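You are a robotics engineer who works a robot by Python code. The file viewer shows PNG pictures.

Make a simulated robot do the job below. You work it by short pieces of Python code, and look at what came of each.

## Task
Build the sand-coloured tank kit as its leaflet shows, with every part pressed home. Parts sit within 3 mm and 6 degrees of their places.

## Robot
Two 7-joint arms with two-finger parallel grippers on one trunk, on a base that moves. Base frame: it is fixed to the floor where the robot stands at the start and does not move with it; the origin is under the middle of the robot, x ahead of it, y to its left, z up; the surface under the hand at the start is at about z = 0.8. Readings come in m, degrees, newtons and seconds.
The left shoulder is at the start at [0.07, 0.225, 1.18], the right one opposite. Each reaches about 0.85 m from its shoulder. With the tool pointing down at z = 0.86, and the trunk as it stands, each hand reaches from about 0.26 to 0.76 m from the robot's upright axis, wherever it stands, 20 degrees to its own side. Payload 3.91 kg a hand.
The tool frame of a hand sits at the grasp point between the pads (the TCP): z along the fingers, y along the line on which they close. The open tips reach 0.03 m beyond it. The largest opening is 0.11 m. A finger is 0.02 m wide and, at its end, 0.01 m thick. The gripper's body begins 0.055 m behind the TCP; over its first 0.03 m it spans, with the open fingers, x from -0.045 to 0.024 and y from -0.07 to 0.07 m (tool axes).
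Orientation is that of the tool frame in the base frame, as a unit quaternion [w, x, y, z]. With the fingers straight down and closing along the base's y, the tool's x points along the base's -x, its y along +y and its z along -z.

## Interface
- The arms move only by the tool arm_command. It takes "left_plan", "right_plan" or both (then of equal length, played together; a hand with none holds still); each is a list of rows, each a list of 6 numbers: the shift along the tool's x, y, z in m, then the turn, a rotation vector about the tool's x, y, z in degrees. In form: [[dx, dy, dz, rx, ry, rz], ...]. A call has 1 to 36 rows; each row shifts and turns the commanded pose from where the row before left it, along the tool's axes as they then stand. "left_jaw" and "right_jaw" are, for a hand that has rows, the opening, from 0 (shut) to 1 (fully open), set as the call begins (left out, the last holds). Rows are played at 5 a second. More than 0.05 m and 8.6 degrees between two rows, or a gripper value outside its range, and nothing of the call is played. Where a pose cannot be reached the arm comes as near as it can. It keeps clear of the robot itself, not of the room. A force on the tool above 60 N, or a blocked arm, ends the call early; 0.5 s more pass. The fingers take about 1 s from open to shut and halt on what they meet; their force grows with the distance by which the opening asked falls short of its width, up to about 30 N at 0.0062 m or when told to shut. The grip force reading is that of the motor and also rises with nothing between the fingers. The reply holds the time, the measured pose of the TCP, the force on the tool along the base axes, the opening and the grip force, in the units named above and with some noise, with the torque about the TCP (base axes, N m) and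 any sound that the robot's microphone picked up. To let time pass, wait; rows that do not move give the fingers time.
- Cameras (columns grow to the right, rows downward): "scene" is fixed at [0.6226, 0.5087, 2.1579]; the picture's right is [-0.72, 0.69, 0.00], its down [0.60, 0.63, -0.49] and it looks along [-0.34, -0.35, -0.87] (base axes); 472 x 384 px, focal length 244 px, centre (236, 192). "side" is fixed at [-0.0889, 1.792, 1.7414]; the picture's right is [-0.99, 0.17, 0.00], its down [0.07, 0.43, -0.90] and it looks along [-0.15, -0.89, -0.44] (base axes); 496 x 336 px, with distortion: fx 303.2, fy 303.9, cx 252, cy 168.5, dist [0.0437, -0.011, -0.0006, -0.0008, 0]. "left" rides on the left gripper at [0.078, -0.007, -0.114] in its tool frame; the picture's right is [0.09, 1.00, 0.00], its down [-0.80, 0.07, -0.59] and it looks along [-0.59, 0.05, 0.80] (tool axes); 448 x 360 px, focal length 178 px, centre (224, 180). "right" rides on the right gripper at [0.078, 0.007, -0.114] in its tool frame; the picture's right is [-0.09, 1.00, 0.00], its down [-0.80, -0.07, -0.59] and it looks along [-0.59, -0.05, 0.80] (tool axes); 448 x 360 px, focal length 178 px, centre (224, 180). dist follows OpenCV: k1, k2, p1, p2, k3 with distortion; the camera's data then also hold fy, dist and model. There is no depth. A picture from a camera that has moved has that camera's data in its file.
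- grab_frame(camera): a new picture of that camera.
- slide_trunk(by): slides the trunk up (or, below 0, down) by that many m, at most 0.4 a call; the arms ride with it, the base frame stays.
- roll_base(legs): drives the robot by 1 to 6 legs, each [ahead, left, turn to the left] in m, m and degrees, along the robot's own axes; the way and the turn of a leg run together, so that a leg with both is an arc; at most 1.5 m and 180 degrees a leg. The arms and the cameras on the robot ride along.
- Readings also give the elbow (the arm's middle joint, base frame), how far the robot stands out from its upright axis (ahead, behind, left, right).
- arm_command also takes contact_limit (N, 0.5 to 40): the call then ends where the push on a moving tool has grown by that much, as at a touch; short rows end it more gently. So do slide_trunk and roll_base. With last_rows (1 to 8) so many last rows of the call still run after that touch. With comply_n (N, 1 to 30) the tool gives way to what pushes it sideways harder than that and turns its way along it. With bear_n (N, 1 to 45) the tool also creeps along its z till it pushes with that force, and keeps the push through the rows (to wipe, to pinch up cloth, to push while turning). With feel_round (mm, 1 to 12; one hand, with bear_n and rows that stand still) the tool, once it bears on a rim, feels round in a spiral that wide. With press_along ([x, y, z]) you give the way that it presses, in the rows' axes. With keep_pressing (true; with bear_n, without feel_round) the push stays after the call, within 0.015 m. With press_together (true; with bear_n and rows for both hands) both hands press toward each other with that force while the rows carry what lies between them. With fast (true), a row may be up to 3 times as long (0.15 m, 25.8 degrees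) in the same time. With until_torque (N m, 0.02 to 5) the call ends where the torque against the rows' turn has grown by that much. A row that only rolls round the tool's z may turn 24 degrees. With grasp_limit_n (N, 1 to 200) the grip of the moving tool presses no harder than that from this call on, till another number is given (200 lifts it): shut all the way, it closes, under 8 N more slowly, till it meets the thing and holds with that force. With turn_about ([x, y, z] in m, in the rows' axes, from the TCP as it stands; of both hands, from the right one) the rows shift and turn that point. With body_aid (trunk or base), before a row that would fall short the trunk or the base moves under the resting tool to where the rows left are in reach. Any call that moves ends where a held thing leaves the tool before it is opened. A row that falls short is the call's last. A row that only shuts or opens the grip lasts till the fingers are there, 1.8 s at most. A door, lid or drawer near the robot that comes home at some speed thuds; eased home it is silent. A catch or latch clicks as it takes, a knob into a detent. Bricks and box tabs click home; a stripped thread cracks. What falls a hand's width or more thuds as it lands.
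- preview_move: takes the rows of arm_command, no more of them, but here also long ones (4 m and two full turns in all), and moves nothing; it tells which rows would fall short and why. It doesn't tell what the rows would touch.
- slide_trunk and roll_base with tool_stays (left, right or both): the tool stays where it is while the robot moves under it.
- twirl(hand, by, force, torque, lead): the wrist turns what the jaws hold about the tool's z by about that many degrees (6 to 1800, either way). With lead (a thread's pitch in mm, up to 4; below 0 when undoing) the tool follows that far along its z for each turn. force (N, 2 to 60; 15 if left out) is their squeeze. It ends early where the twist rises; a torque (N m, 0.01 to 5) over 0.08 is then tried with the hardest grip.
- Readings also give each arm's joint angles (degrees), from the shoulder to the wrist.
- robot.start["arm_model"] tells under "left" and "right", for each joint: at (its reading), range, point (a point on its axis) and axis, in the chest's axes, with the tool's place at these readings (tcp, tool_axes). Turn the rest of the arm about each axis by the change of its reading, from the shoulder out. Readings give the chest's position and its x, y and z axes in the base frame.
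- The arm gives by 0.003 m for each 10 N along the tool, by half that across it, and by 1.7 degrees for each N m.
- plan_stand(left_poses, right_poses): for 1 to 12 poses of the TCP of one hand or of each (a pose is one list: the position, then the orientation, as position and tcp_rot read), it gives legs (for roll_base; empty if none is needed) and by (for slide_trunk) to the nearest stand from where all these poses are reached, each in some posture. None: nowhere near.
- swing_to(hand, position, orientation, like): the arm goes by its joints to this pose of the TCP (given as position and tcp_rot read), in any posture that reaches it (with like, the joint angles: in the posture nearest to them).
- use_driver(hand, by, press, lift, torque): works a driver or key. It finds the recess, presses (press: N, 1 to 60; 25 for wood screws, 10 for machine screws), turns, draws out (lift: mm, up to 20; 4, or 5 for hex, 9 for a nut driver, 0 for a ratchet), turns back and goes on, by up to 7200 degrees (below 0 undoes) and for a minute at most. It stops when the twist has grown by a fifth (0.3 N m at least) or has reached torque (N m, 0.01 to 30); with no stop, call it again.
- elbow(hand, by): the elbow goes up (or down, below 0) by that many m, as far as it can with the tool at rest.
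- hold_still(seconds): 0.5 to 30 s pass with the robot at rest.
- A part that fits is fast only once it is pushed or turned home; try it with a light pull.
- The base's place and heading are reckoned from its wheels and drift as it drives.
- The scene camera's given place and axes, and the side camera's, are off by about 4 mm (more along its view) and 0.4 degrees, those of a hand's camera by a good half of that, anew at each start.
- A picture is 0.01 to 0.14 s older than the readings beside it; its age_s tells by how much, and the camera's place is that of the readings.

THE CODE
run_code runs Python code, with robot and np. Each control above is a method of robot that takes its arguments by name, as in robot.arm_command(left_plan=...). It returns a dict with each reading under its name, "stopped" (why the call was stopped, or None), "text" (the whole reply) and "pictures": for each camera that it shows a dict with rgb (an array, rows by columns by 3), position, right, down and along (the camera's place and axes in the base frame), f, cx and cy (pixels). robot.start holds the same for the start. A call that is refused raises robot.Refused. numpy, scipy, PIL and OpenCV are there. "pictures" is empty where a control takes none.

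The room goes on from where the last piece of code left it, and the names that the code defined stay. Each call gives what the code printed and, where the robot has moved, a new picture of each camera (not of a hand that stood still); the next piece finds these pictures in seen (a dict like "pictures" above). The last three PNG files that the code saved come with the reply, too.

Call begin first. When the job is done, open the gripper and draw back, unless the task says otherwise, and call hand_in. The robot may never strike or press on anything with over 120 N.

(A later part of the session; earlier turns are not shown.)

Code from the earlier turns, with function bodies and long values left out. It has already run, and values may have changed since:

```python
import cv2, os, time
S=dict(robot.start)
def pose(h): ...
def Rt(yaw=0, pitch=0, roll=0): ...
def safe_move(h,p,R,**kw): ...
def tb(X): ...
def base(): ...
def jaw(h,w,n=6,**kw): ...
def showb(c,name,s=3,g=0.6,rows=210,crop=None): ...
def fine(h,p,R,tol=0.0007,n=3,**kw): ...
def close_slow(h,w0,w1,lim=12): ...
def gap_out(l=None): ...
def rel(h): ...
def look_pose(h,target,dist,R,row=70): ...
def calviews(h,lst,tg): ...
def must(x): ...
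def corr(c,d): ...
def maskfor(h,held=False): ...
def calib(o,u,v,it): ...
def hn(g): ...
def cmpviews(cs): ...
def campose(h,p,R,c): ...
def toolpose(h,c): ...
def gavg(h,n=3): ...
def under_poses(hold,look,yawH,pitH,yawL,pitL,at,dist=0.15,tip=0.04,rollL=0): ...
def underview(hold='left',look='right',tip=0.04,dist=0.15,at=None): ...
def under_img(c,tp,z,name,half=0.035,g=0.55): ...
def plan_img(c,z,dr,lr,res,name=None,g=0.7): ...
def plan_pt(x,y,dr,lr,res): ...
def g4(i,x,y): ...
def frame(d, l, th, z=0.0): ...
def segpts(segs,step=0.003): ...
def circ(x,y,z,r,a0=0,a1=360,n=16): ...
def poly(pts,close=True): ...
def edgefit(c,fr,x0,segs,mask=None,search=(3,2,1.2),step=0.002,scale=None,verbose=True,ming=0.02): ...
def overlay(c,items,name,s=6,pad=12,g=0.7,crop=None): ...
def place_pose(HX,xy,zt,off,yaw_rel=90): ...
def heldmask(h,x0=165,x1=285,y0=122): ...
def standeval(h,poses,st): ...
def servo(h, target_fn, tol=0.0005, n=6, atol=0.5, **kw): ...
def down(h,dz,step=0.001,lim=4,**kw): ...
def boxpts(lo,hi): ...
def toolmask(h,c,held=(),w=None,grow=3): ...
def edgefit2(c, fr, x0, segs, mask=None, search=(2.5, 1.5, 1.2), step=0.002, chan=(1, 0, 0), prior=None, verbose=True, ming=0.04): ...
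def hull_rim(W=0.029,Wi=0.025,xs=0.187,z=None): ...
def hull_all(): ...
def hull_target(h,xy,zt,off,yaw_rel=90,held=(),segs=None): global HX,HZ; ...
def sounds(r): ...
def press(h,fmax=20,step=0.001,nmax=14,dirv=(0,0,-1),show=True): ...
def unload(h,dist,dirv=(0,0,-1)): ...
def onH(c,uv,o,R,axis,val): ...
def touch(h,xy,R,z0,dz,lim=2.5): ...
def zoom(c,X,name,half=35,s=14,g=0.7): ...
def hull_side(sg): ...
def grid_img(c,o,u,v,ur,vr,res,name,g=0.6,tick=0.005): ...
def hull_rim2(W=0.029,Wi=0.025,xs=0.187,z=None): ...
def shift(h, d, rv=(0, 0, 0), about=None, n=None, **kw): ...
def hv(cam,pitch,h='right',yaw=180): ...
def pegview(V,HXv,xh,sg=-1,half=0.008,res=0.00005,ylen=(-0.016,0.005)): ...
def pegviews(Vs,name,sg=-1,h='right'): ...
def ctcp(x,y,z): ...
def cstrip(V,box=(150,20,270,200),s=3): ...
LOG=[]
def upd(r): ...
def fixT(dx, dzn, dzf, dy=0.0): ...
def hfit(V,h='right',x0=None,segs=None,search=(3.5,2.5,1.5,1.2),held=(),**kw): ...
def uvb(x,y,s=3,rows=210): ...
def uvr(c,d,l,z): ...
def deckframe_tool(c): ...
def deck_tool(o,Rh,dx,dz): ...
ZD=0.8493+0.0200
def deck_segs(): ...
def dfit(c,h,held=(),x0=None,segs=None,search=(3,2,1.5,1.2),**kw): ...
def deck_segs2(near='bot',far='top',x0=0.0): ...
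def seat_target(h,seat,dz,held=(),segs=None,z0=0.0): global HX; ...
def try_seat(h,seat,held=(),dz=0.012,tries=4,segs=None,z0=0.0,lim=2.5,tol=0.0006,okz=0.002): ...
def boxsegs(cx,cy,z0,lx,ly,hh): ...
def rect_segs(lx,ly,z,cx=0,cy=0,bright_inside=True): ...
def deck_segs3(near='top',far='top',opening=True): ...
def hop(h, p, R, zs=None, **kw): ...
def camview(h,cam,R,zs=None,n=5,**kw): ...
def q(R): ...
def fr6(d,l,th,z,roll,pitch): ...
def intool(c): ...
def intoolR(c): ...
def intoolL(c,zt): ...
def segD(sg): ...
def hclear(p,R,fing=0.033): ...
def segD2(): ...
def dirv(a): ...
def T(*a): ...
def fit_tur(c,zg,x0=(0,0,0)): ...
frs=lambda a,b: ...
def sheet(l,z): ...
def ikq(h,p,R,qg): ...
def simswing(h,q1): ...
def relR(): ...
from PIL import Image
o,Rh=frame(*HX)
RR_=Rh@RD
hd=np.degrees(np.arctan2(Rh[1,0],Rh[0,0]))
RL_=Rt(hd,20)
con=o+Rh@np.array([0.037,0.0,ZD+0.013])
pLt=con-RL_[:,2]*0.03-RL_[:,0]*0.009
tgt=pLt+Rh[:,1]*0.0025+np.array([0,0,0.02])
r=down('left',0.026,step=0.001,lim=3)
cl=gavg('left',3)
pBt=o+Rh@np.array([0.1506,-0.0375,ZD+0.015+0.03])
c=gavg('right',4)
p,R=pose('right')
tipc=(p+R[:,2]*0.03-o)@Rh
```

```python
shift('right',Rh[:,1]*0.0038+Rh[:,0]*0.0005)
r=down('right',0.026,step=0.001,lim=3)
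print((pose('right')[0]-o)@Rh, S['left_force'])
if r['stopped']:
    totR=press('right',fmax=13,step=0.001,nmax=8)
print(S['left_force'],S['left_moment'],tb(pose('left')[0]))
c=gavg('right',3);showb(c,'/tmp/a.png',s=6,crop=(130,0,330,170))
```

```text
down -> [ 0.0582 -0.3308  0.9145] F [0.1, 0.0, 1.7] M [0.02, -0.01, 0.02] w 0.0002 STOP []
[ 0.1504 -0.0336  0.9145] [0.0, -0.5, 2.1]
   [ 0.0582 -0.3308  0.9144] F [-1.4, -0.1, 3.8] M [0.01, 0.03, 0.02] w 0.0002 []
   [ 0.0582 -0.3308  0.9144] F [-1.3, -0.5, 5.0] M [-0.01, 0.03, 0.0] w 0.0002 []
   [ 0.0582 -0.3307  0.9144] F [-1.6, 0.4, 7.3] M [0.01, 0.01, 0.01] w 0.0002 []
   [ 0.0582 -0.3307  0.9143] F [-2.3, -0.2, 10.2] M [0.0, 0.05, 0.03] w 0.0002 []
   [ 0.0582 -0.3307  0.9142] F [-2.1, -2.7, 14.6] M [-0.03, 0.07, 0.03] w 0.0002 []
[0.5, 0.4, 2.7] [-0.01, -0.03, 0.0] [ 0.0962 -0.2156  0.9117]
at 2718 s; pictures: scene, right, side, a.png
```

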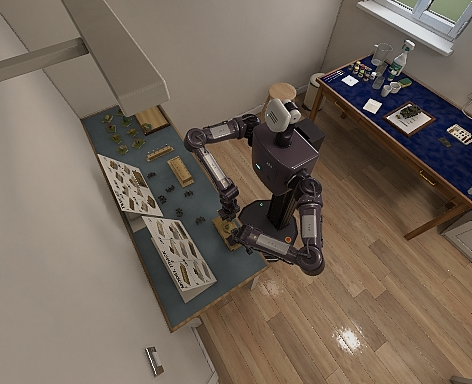

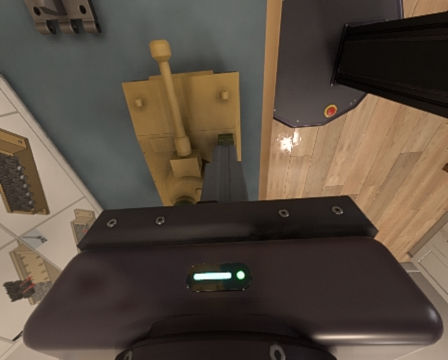

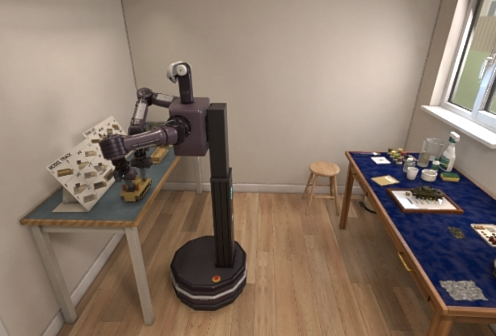

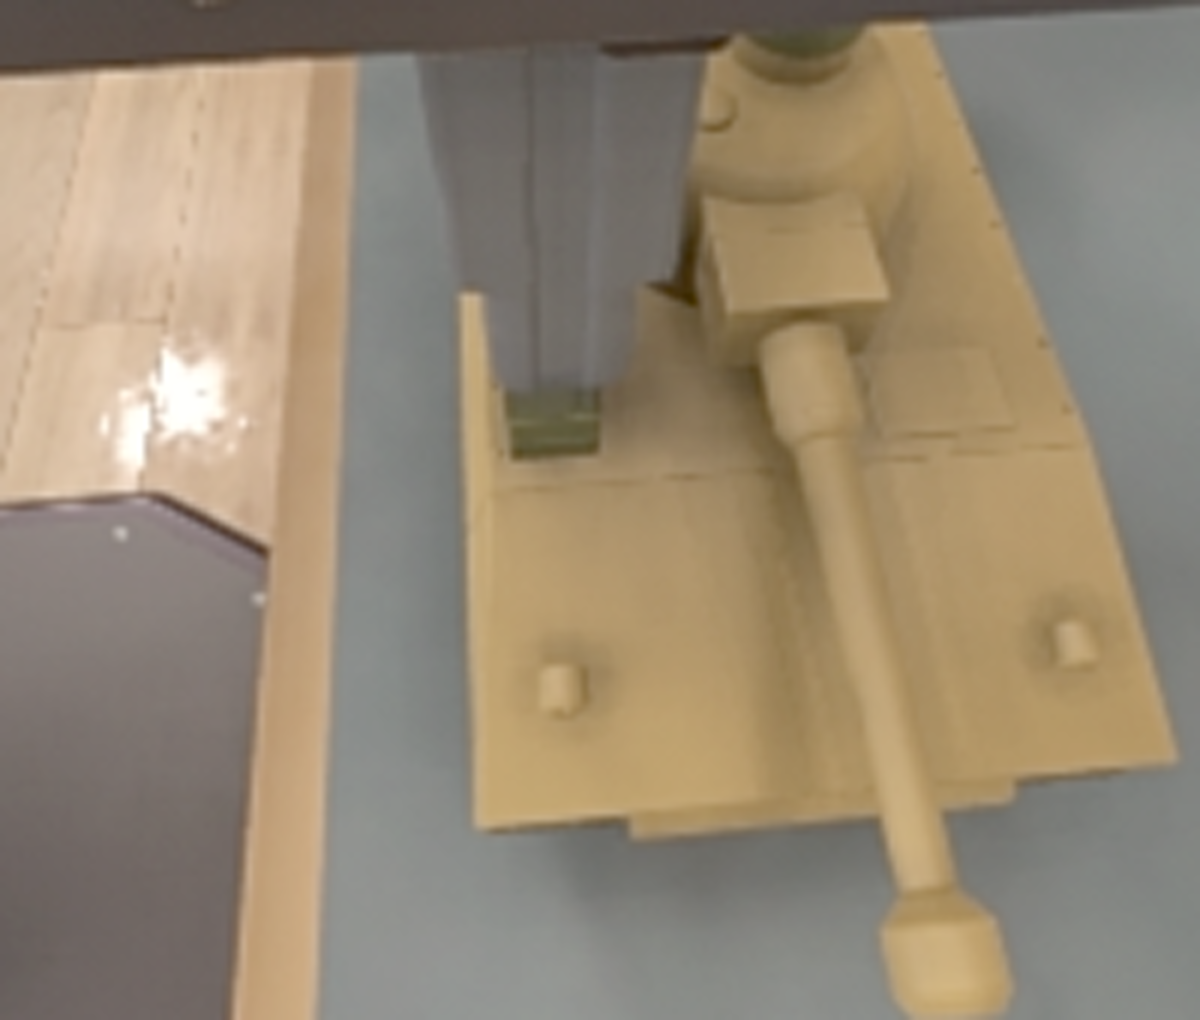

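```python
totL=press('left',fmax=13,step=0.001,nmax=8)
print('right',S['right_force'])
if S['left_force'][2]>11:
    totR2=press('right',fmax=24,step=0.001,nmax=8)
print(S['left_force'],S['left_moment'],tb(pose('left')[0]))
r=robot.hold_still(seconds=1.0);upd(r);print(sounds(r),S['left_force'],S['right_force'],LOG[-1])
```

```text
[ 0.0961 -0.2159  0.9116] F [1.8, 1.7, 4.4] M [0.04, -0.04, 0.0] w 0.001 []
   [ 0.0962 -0.2157  0.9115] F [0.3, 1.7, 6.6] M [0.03, 0.0, -0.03] w 0.001 []
   [ 0.0963 -0.2157  0.9113] F [-0.3, 0.7, 8.5] M [0.06, 0.02, 0.0] w 0.001 []
   [ 0.0964 -0.2157  0.9113] F [-0.2, 1.2, 9.1] M [0.05, -0.01, 0.0] w 0.001 []
   [ 0.0964 -0.2157  0.9112] F [-0.5, 1.5, 12.3] M [0.07, 0.05, -0.01] w 0.001 []
   [ 0.0963 -0.2157  0.9112] F [1.5, 3.7, 14.4] M [0.07, 0.0, -0.02] w 0.001 []
right [-1.5, -1.1, 13.9]
   [ 0.0583 -0.3305  0.9143] F [-1.6, -0.8, 13.8] M [-0.05, 0.06, 0.02] w 0.0002 []
   [ 0.0583 -0.3305  0.9142] F [-2.1, -1.4, 16.6] M [-0.06, 0.06, -0.01] w 0.0002 []
   [ 0.0583 -0.3305  0.9142] F [-2.6, -3.2, 19.0] M [-0.08, 0.07, 0.0] w 0.0002 []
   [ 0.0583 -0.3305  0.9141] F [-2.8, -2.7, 21.9] M [-0.07, 0.07, 0.03] w 0.0002 []
   [ 0.0583 -0.3305  0.9141] F [-2.9, -3.5, 25.3] M [-0.1, 0.08, 0.01] w 0.0002 []
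[0.9, 3.1, 13.3] [0.12, -0.04, -0.02] [ 0.0962 -0.2157  0.9112]
[] [2.0, 1.6, 12.8] [-2.7, -2.8, 23.6] (2615.1, 'heard: snap')
at 2729 s; pictures: scene, side
```

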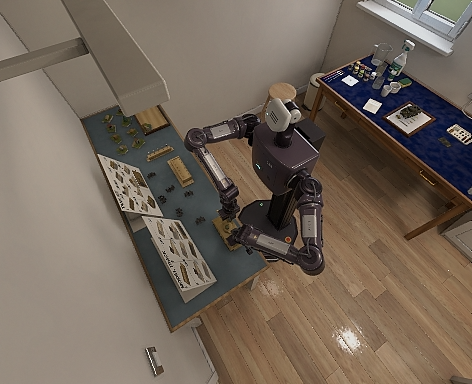

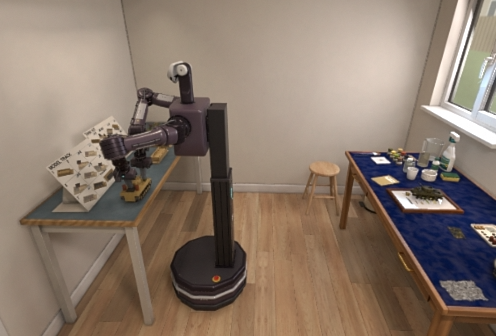

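```python
def rise(h,dz,step):
    n=int(np.ceil(dz/step));v=pose(h)[1].T@np.array([0,0,dz/n])
    r=upd(robot.arm_command(**{h+'_plan':[[float(v[0]),float(v[1]),float(v[2]),0,0,0]]*n+[[0]*6]*2}))
    print(h,tb(pose(h)[0]),S['left_force'],S['right_force'],r['stopped'],sounds(r))
rise('right',0.016,0.001)
rise('left',0.014,0.001)
p,R=pose('right');must(safe_move('right',[p[0],p[1],0.99],R,quiet=True,step=0.01,contact_limit=3))
p,R=pose('left');must(safe_move('left',[p[0],p[1],0.99],R,quiet=True,step=0.01,contact_limit=3))
p,R=pose('left');must(safe_move('left',p-Rh[:,0]*0.06+np.array([0,0,0.01]),R,quiet=True,step=0.02))
p,R=pose('right');must(safe_move('right',o+Rh@np.array([0.15,0.0,1.0]),R,quiet=True,step=0.02))
upd(robot.arm_command(left_plan=[[0]*6]*8,right_plan=[[0]*6]*8,left_jaw=1.0,right_jaw=1.0,grasp_limit_n=200))
upd(robot.hold_still(seconds=0.5))
c=gavg('right',5);showb(c,'/tmp/a.png',s=5,crop=(120,0,330,190))
cl=gavg('left',5);showb(cl,'/tmp/z1.png',s=5,crop=(120,0,330,190))
```

```text
right [ 0.0573 -0.331   0.9196] [-0.6, 1.7, 14.7] [0.5, -0.4, -0.6] None []
left [ 0.0974 -0.2157  0.9188] [-0.5, -1.5, 0.1] [0.4, 0.1, 0.2] None []
at 2749 s; pictures: scene, right, left, side, a.png, z1.png
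```

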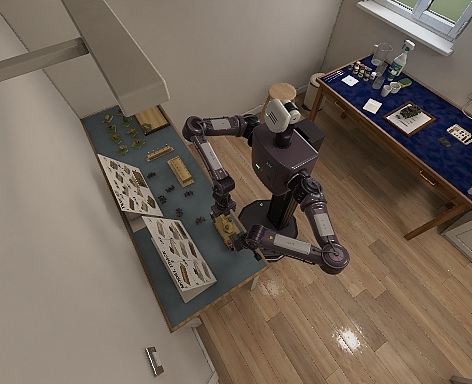

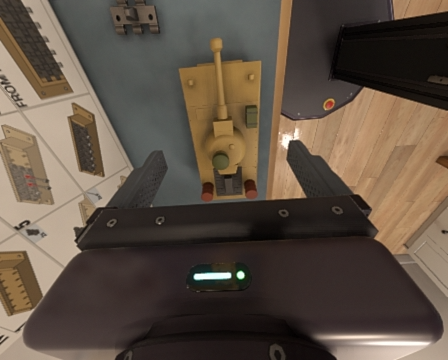

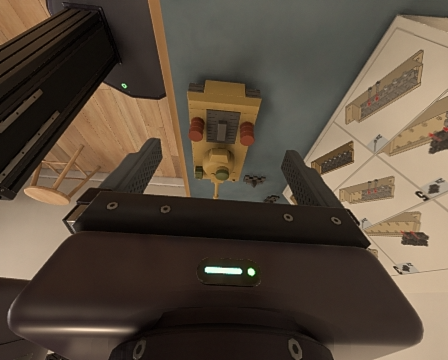

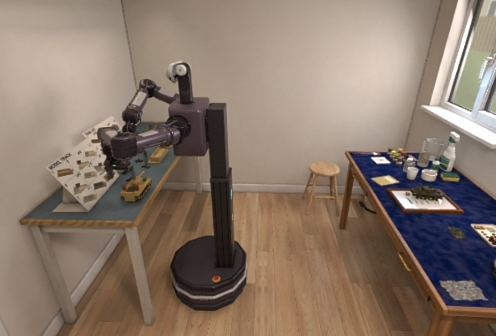

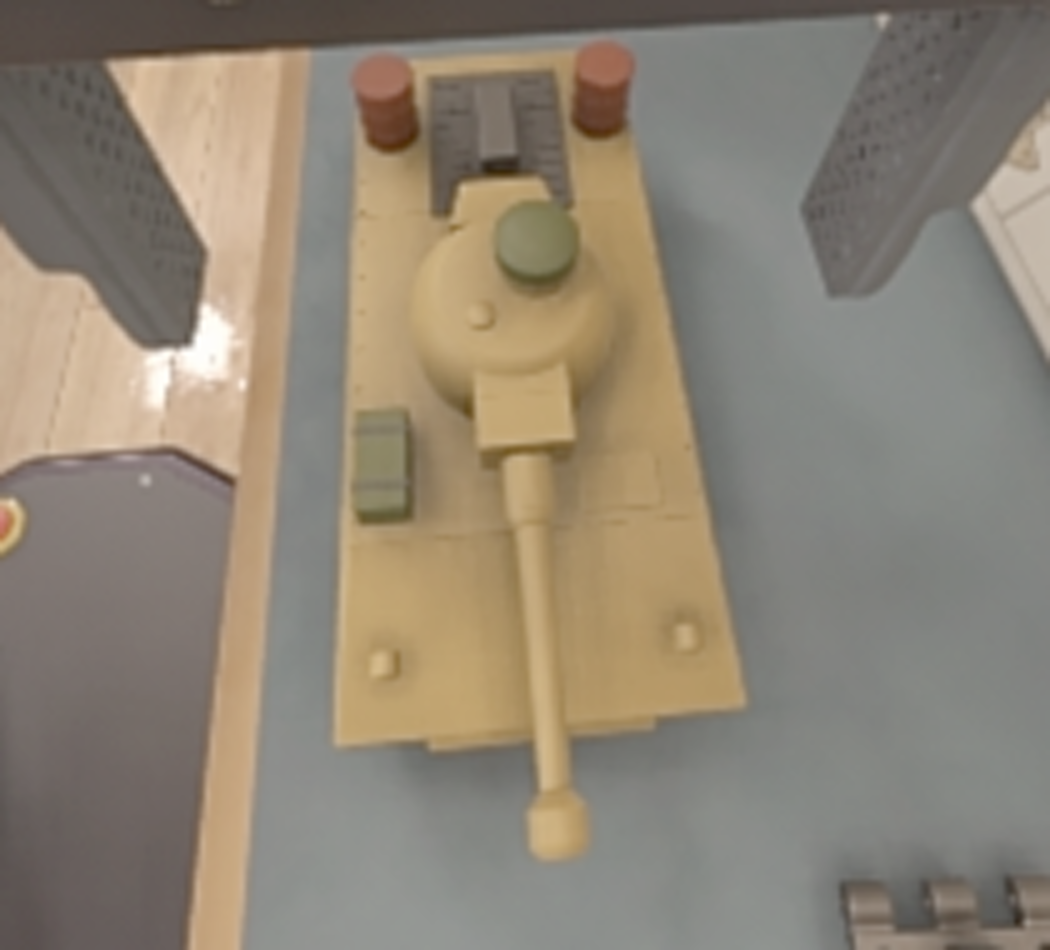

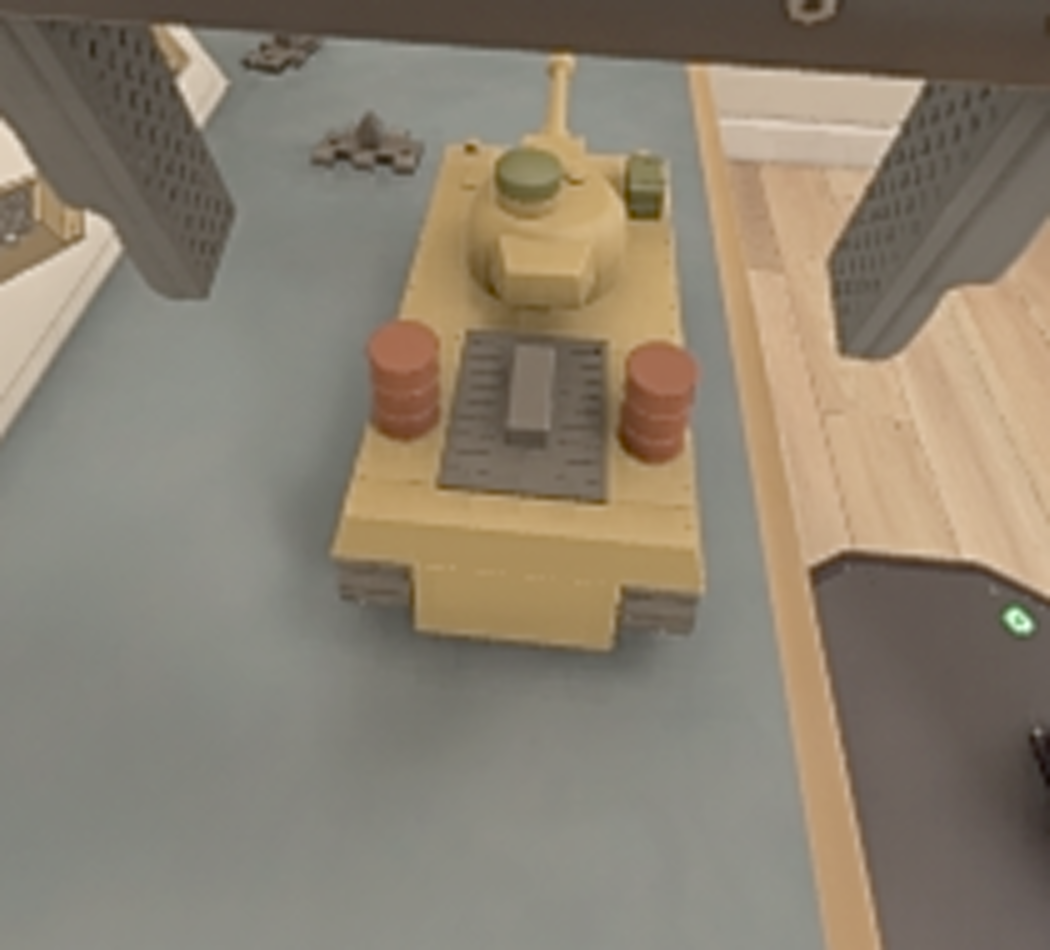

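```python
def uv(x,y): return (448-(120+x/5),190-y/5)
def P3(x,y,z):
    u,v=uv(x,y);d=np.array(c['along'])+np.array(c['right'])*(u-c['cx'])/c['f']+np.array(c['down'])*(v-c['cy'])/c['f']
    p=np.array(c['position']);return ((p+d*(z-p[2])/d[2])-o)@Rh
a=P3(335,745,0.8493);b=P3(746,707,0.8493);m=P3(559,825,0.885);s_=P3(527,490,0.885)
print('deck front corners',a.round(4),b.round(4));print('muzzle',m.round(4),'sleeve',s_.round(4))
print('deck yaw',np.degrees(np.arctan2(-(b-a)[0],(b-a)[1])).round(1),'gun yaw',np.degrees(np.arctan2((m-s_)[1],(m-s_)[0])).round(1),'muzzle off centre mm',round((m[1]-(a[1]+b[1])/2)*1000,1))
r=upd(robot.slide_trunk(by=0.12));print(r['stopped'],tb(pose('left')[0]),tb(pose('right')[0]))
r=upd(robot.roll_base(legs=[[-0.25,0,0]]));print(r['text'])
```

```text
deck front corners [ 0.2285 -0.0504  0.8493] [0.2298 0.0473 0.8493]
muzzle [ 0.2444 -0.0005  0.885 ] sleeve [ 0.1847 -0.0013  0.885 ]
deck yaw -0.7 gun yaw 0.8 muzzle off centre mm 1.1
None [ 0.0962 -0.1542  1.121 ] [ 0.0918 -0.3306  1.1187]
time_s: 2753.7
left_position: [0.1077, 0.301, 1.122]
left_tcp_rot: [0.111, 0.77, 0.614, -0.134]
left_force: [-0.6, 0.2, 0.0]
left_moment: [-0.04, 0.02, -0.02]
left_grip_width: 0.1102
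left_grip_force: 0.1
left_joint angles: [109.4, 68.6, -111.5, 126.1, -66.1, 14.1, 58.6]
left_elbow: [-0.0187, 0.6398, 1.4021]
right_position: [0.065, 0.1303, 1.1204]
right_tcp_rot: [-0.001, -0.628, 0.778, 0.001]
right_force: [-0.2, 0.0, -0.8]
right_moment: [-0.06, -0.01, 0.01]
right_grip_width: 0.1099
right_grip_force: 0.0
right_joint angles: [112.8, 9.3, -109.6, 108.4, -68.0, 16.5, 98.3]
right_elbow: [-0.0244, -0.1275, 1.4799]
trunk travel left (down, up): [-0.865, 0.075]
robot x, y, heading: [-0.3101, 0.1938, -12.4]
stands out: [0.457, 0.265, 0.572, 0.319]
chest position: [-0.3086, 0.1955, 1.3695]
chest axes: [[0.9767, -0.2146, -0.0025], [0.2146, 0.9767, -0.0015], [0.0028, 0.0009, 1.0]]
at 2754 s; pictures: scene, right, left, side
```

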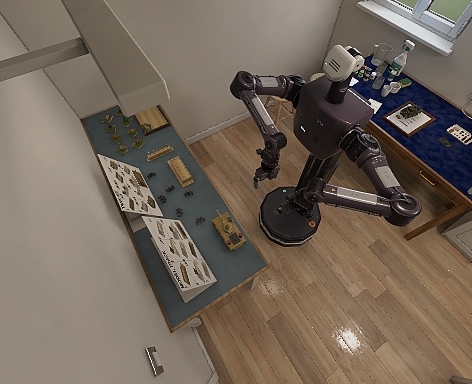

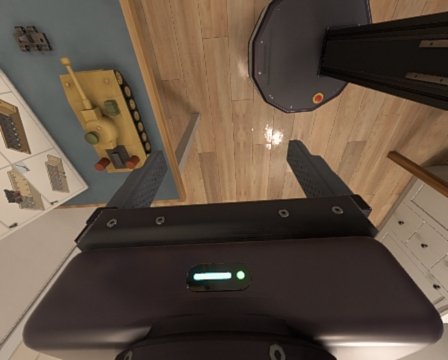

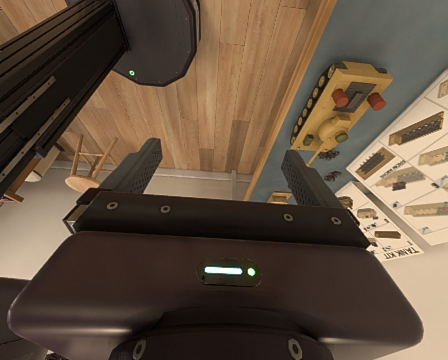

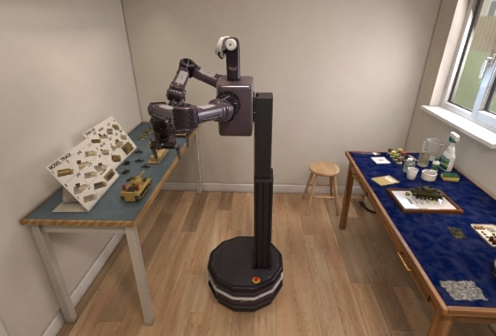

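```python
def uv(x,y): return (448-(120+x/5),210-y/5)
a=P3(335,745,0.8493);b=P3(746,707,0.8493);m=P3(559,825,0.885);s_=P3(527,490,0.885)
print('deck front corners',a.round(4),b.round(4));print('muzzle',m.round(4),'sleeve',s_.round(4))
print('deck yaw',np.degrees(np.arctan2(-(b-a)[0],(b-a)[1])).round(1),'gun yaw',np.degrees(np.arctan2((m-s_)[1],(m-s_)[0])).round(1),'muzzle off centre mm',round((m[1]-(a[1]+b[1])/2)*1000,1))
A_=robot.start['pictures']['scene']['rgb'];B_=np.mean([robot.grab_frame(camera='scene')['pictures']['scene']['rgb'] for i in range(4)],0).astype(np.uint8)
cr_=lambda im:cv2.resize((255*(im[95:335,75:280]/255.)**0.75).astype(np.uint8),None,fx=4,fy=4,interpolation=cv2.INTER_CUBIC)
Image.fromarray(np.hstack([cr_(A_),cr_(B_)])).save('/tmp/a.png')
A_=robot.start['pictures']['side']['rgb'];B_=robot.grab_frame(camera='side')['pictures']['side']['rgb']
Image.fromarray(cv2.resize(np.hstack([A_,B_]),None,fx=1.8,fy=1.8,interpolation=cv2.INTER_CUBIC)).save('/tmp/z1.png')
c2=gavg('right',5);zoom(c2,o+Rh@np.array([0.11,0,0.86]),'/tmp/o1.png',half=75,s=7)
```

```text
deck front corners [ 0.2088 -0.0512  0.8493] [0.2098 0.0521 0.8493]
muzzle [0.229  0.0012 0.885 ] sleeve [0.162  0.0008 0.885 ]
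deck yaw -0.5 gun yaw 0.4 muzzle off centre mm 0.7
at 2754 s; pictures: a.png, z1.png, o1.png
```

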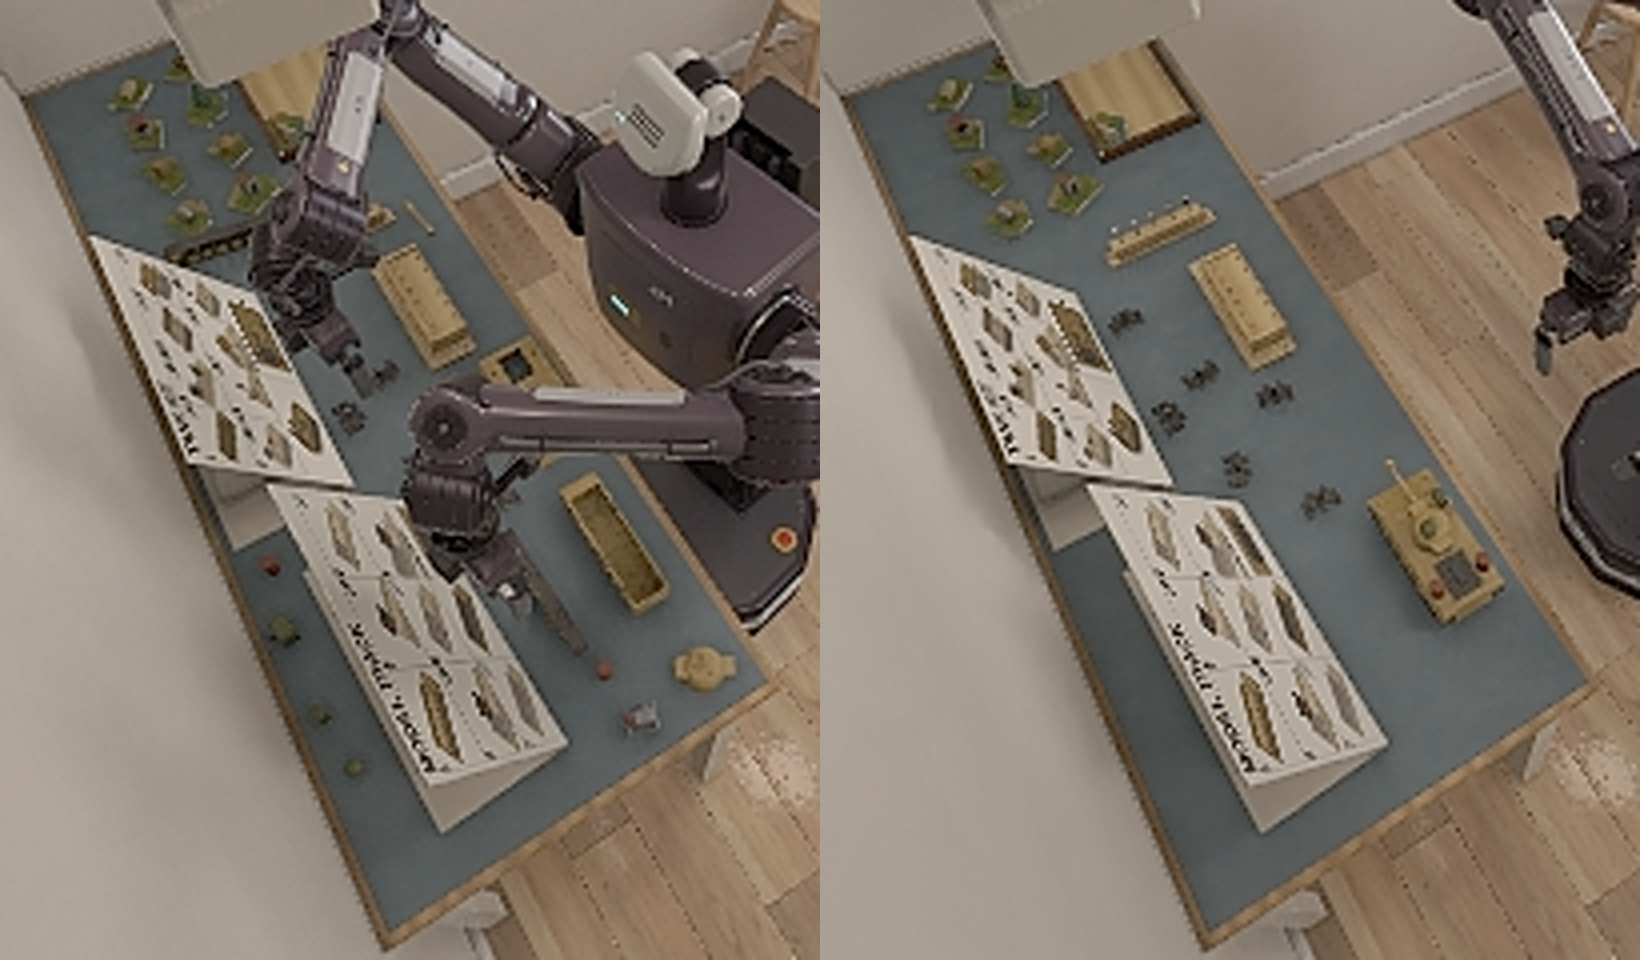

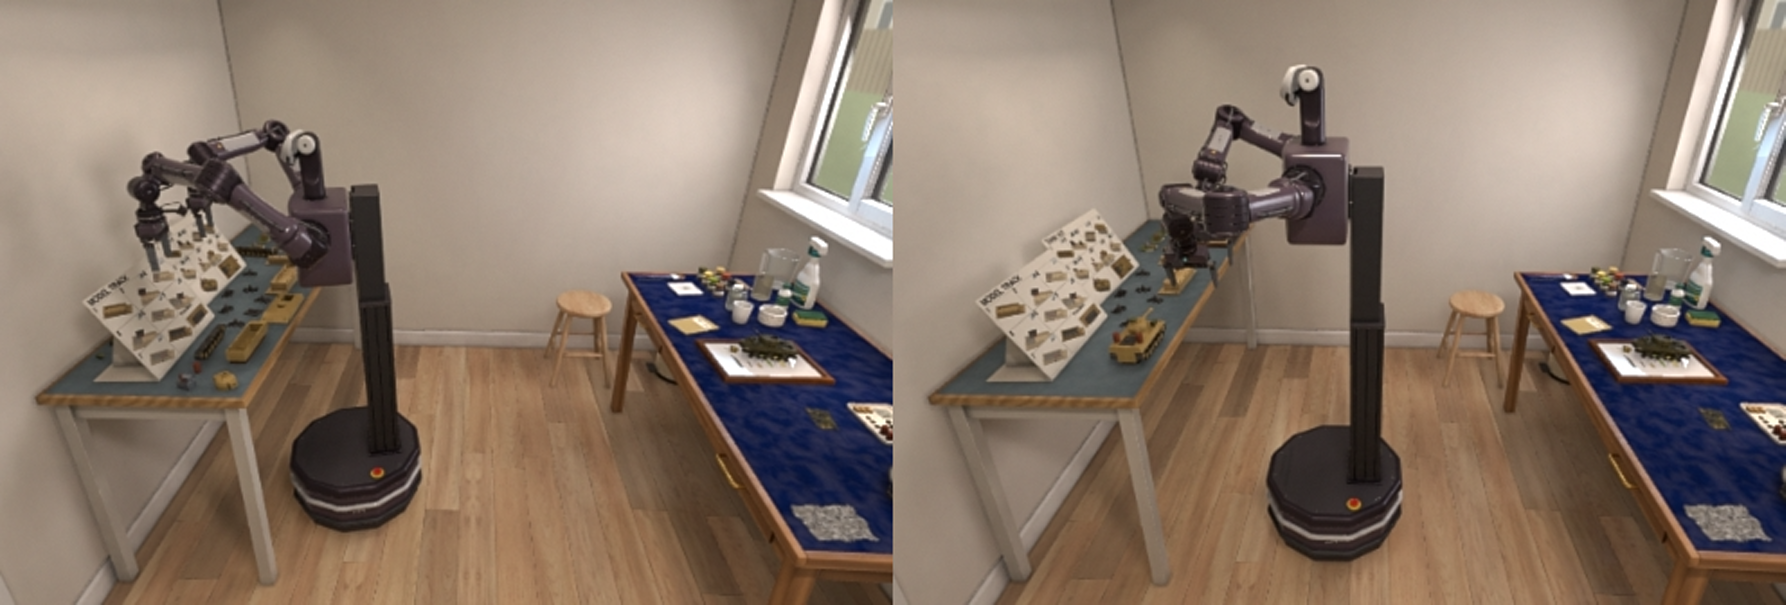

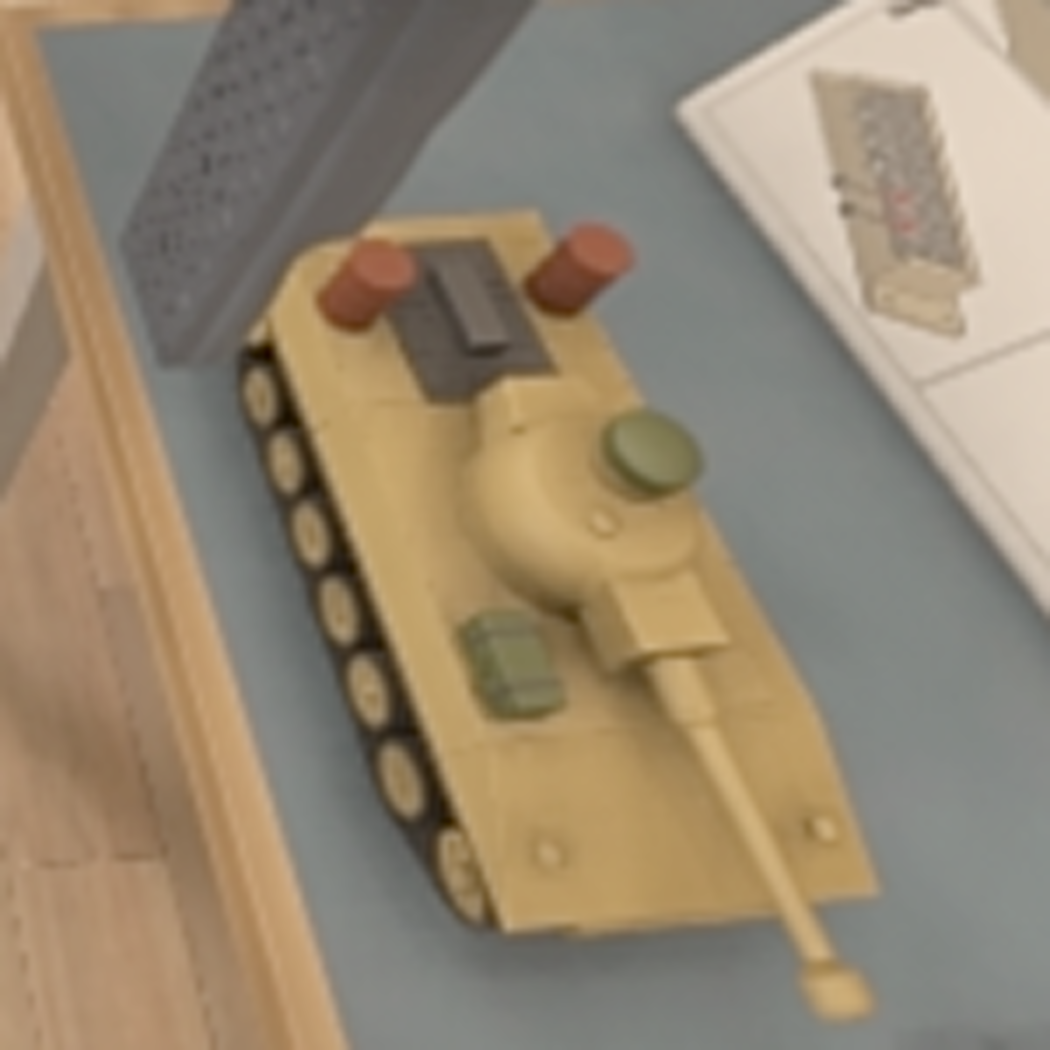

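Request:
hand_in()

```text
Handed in.
```

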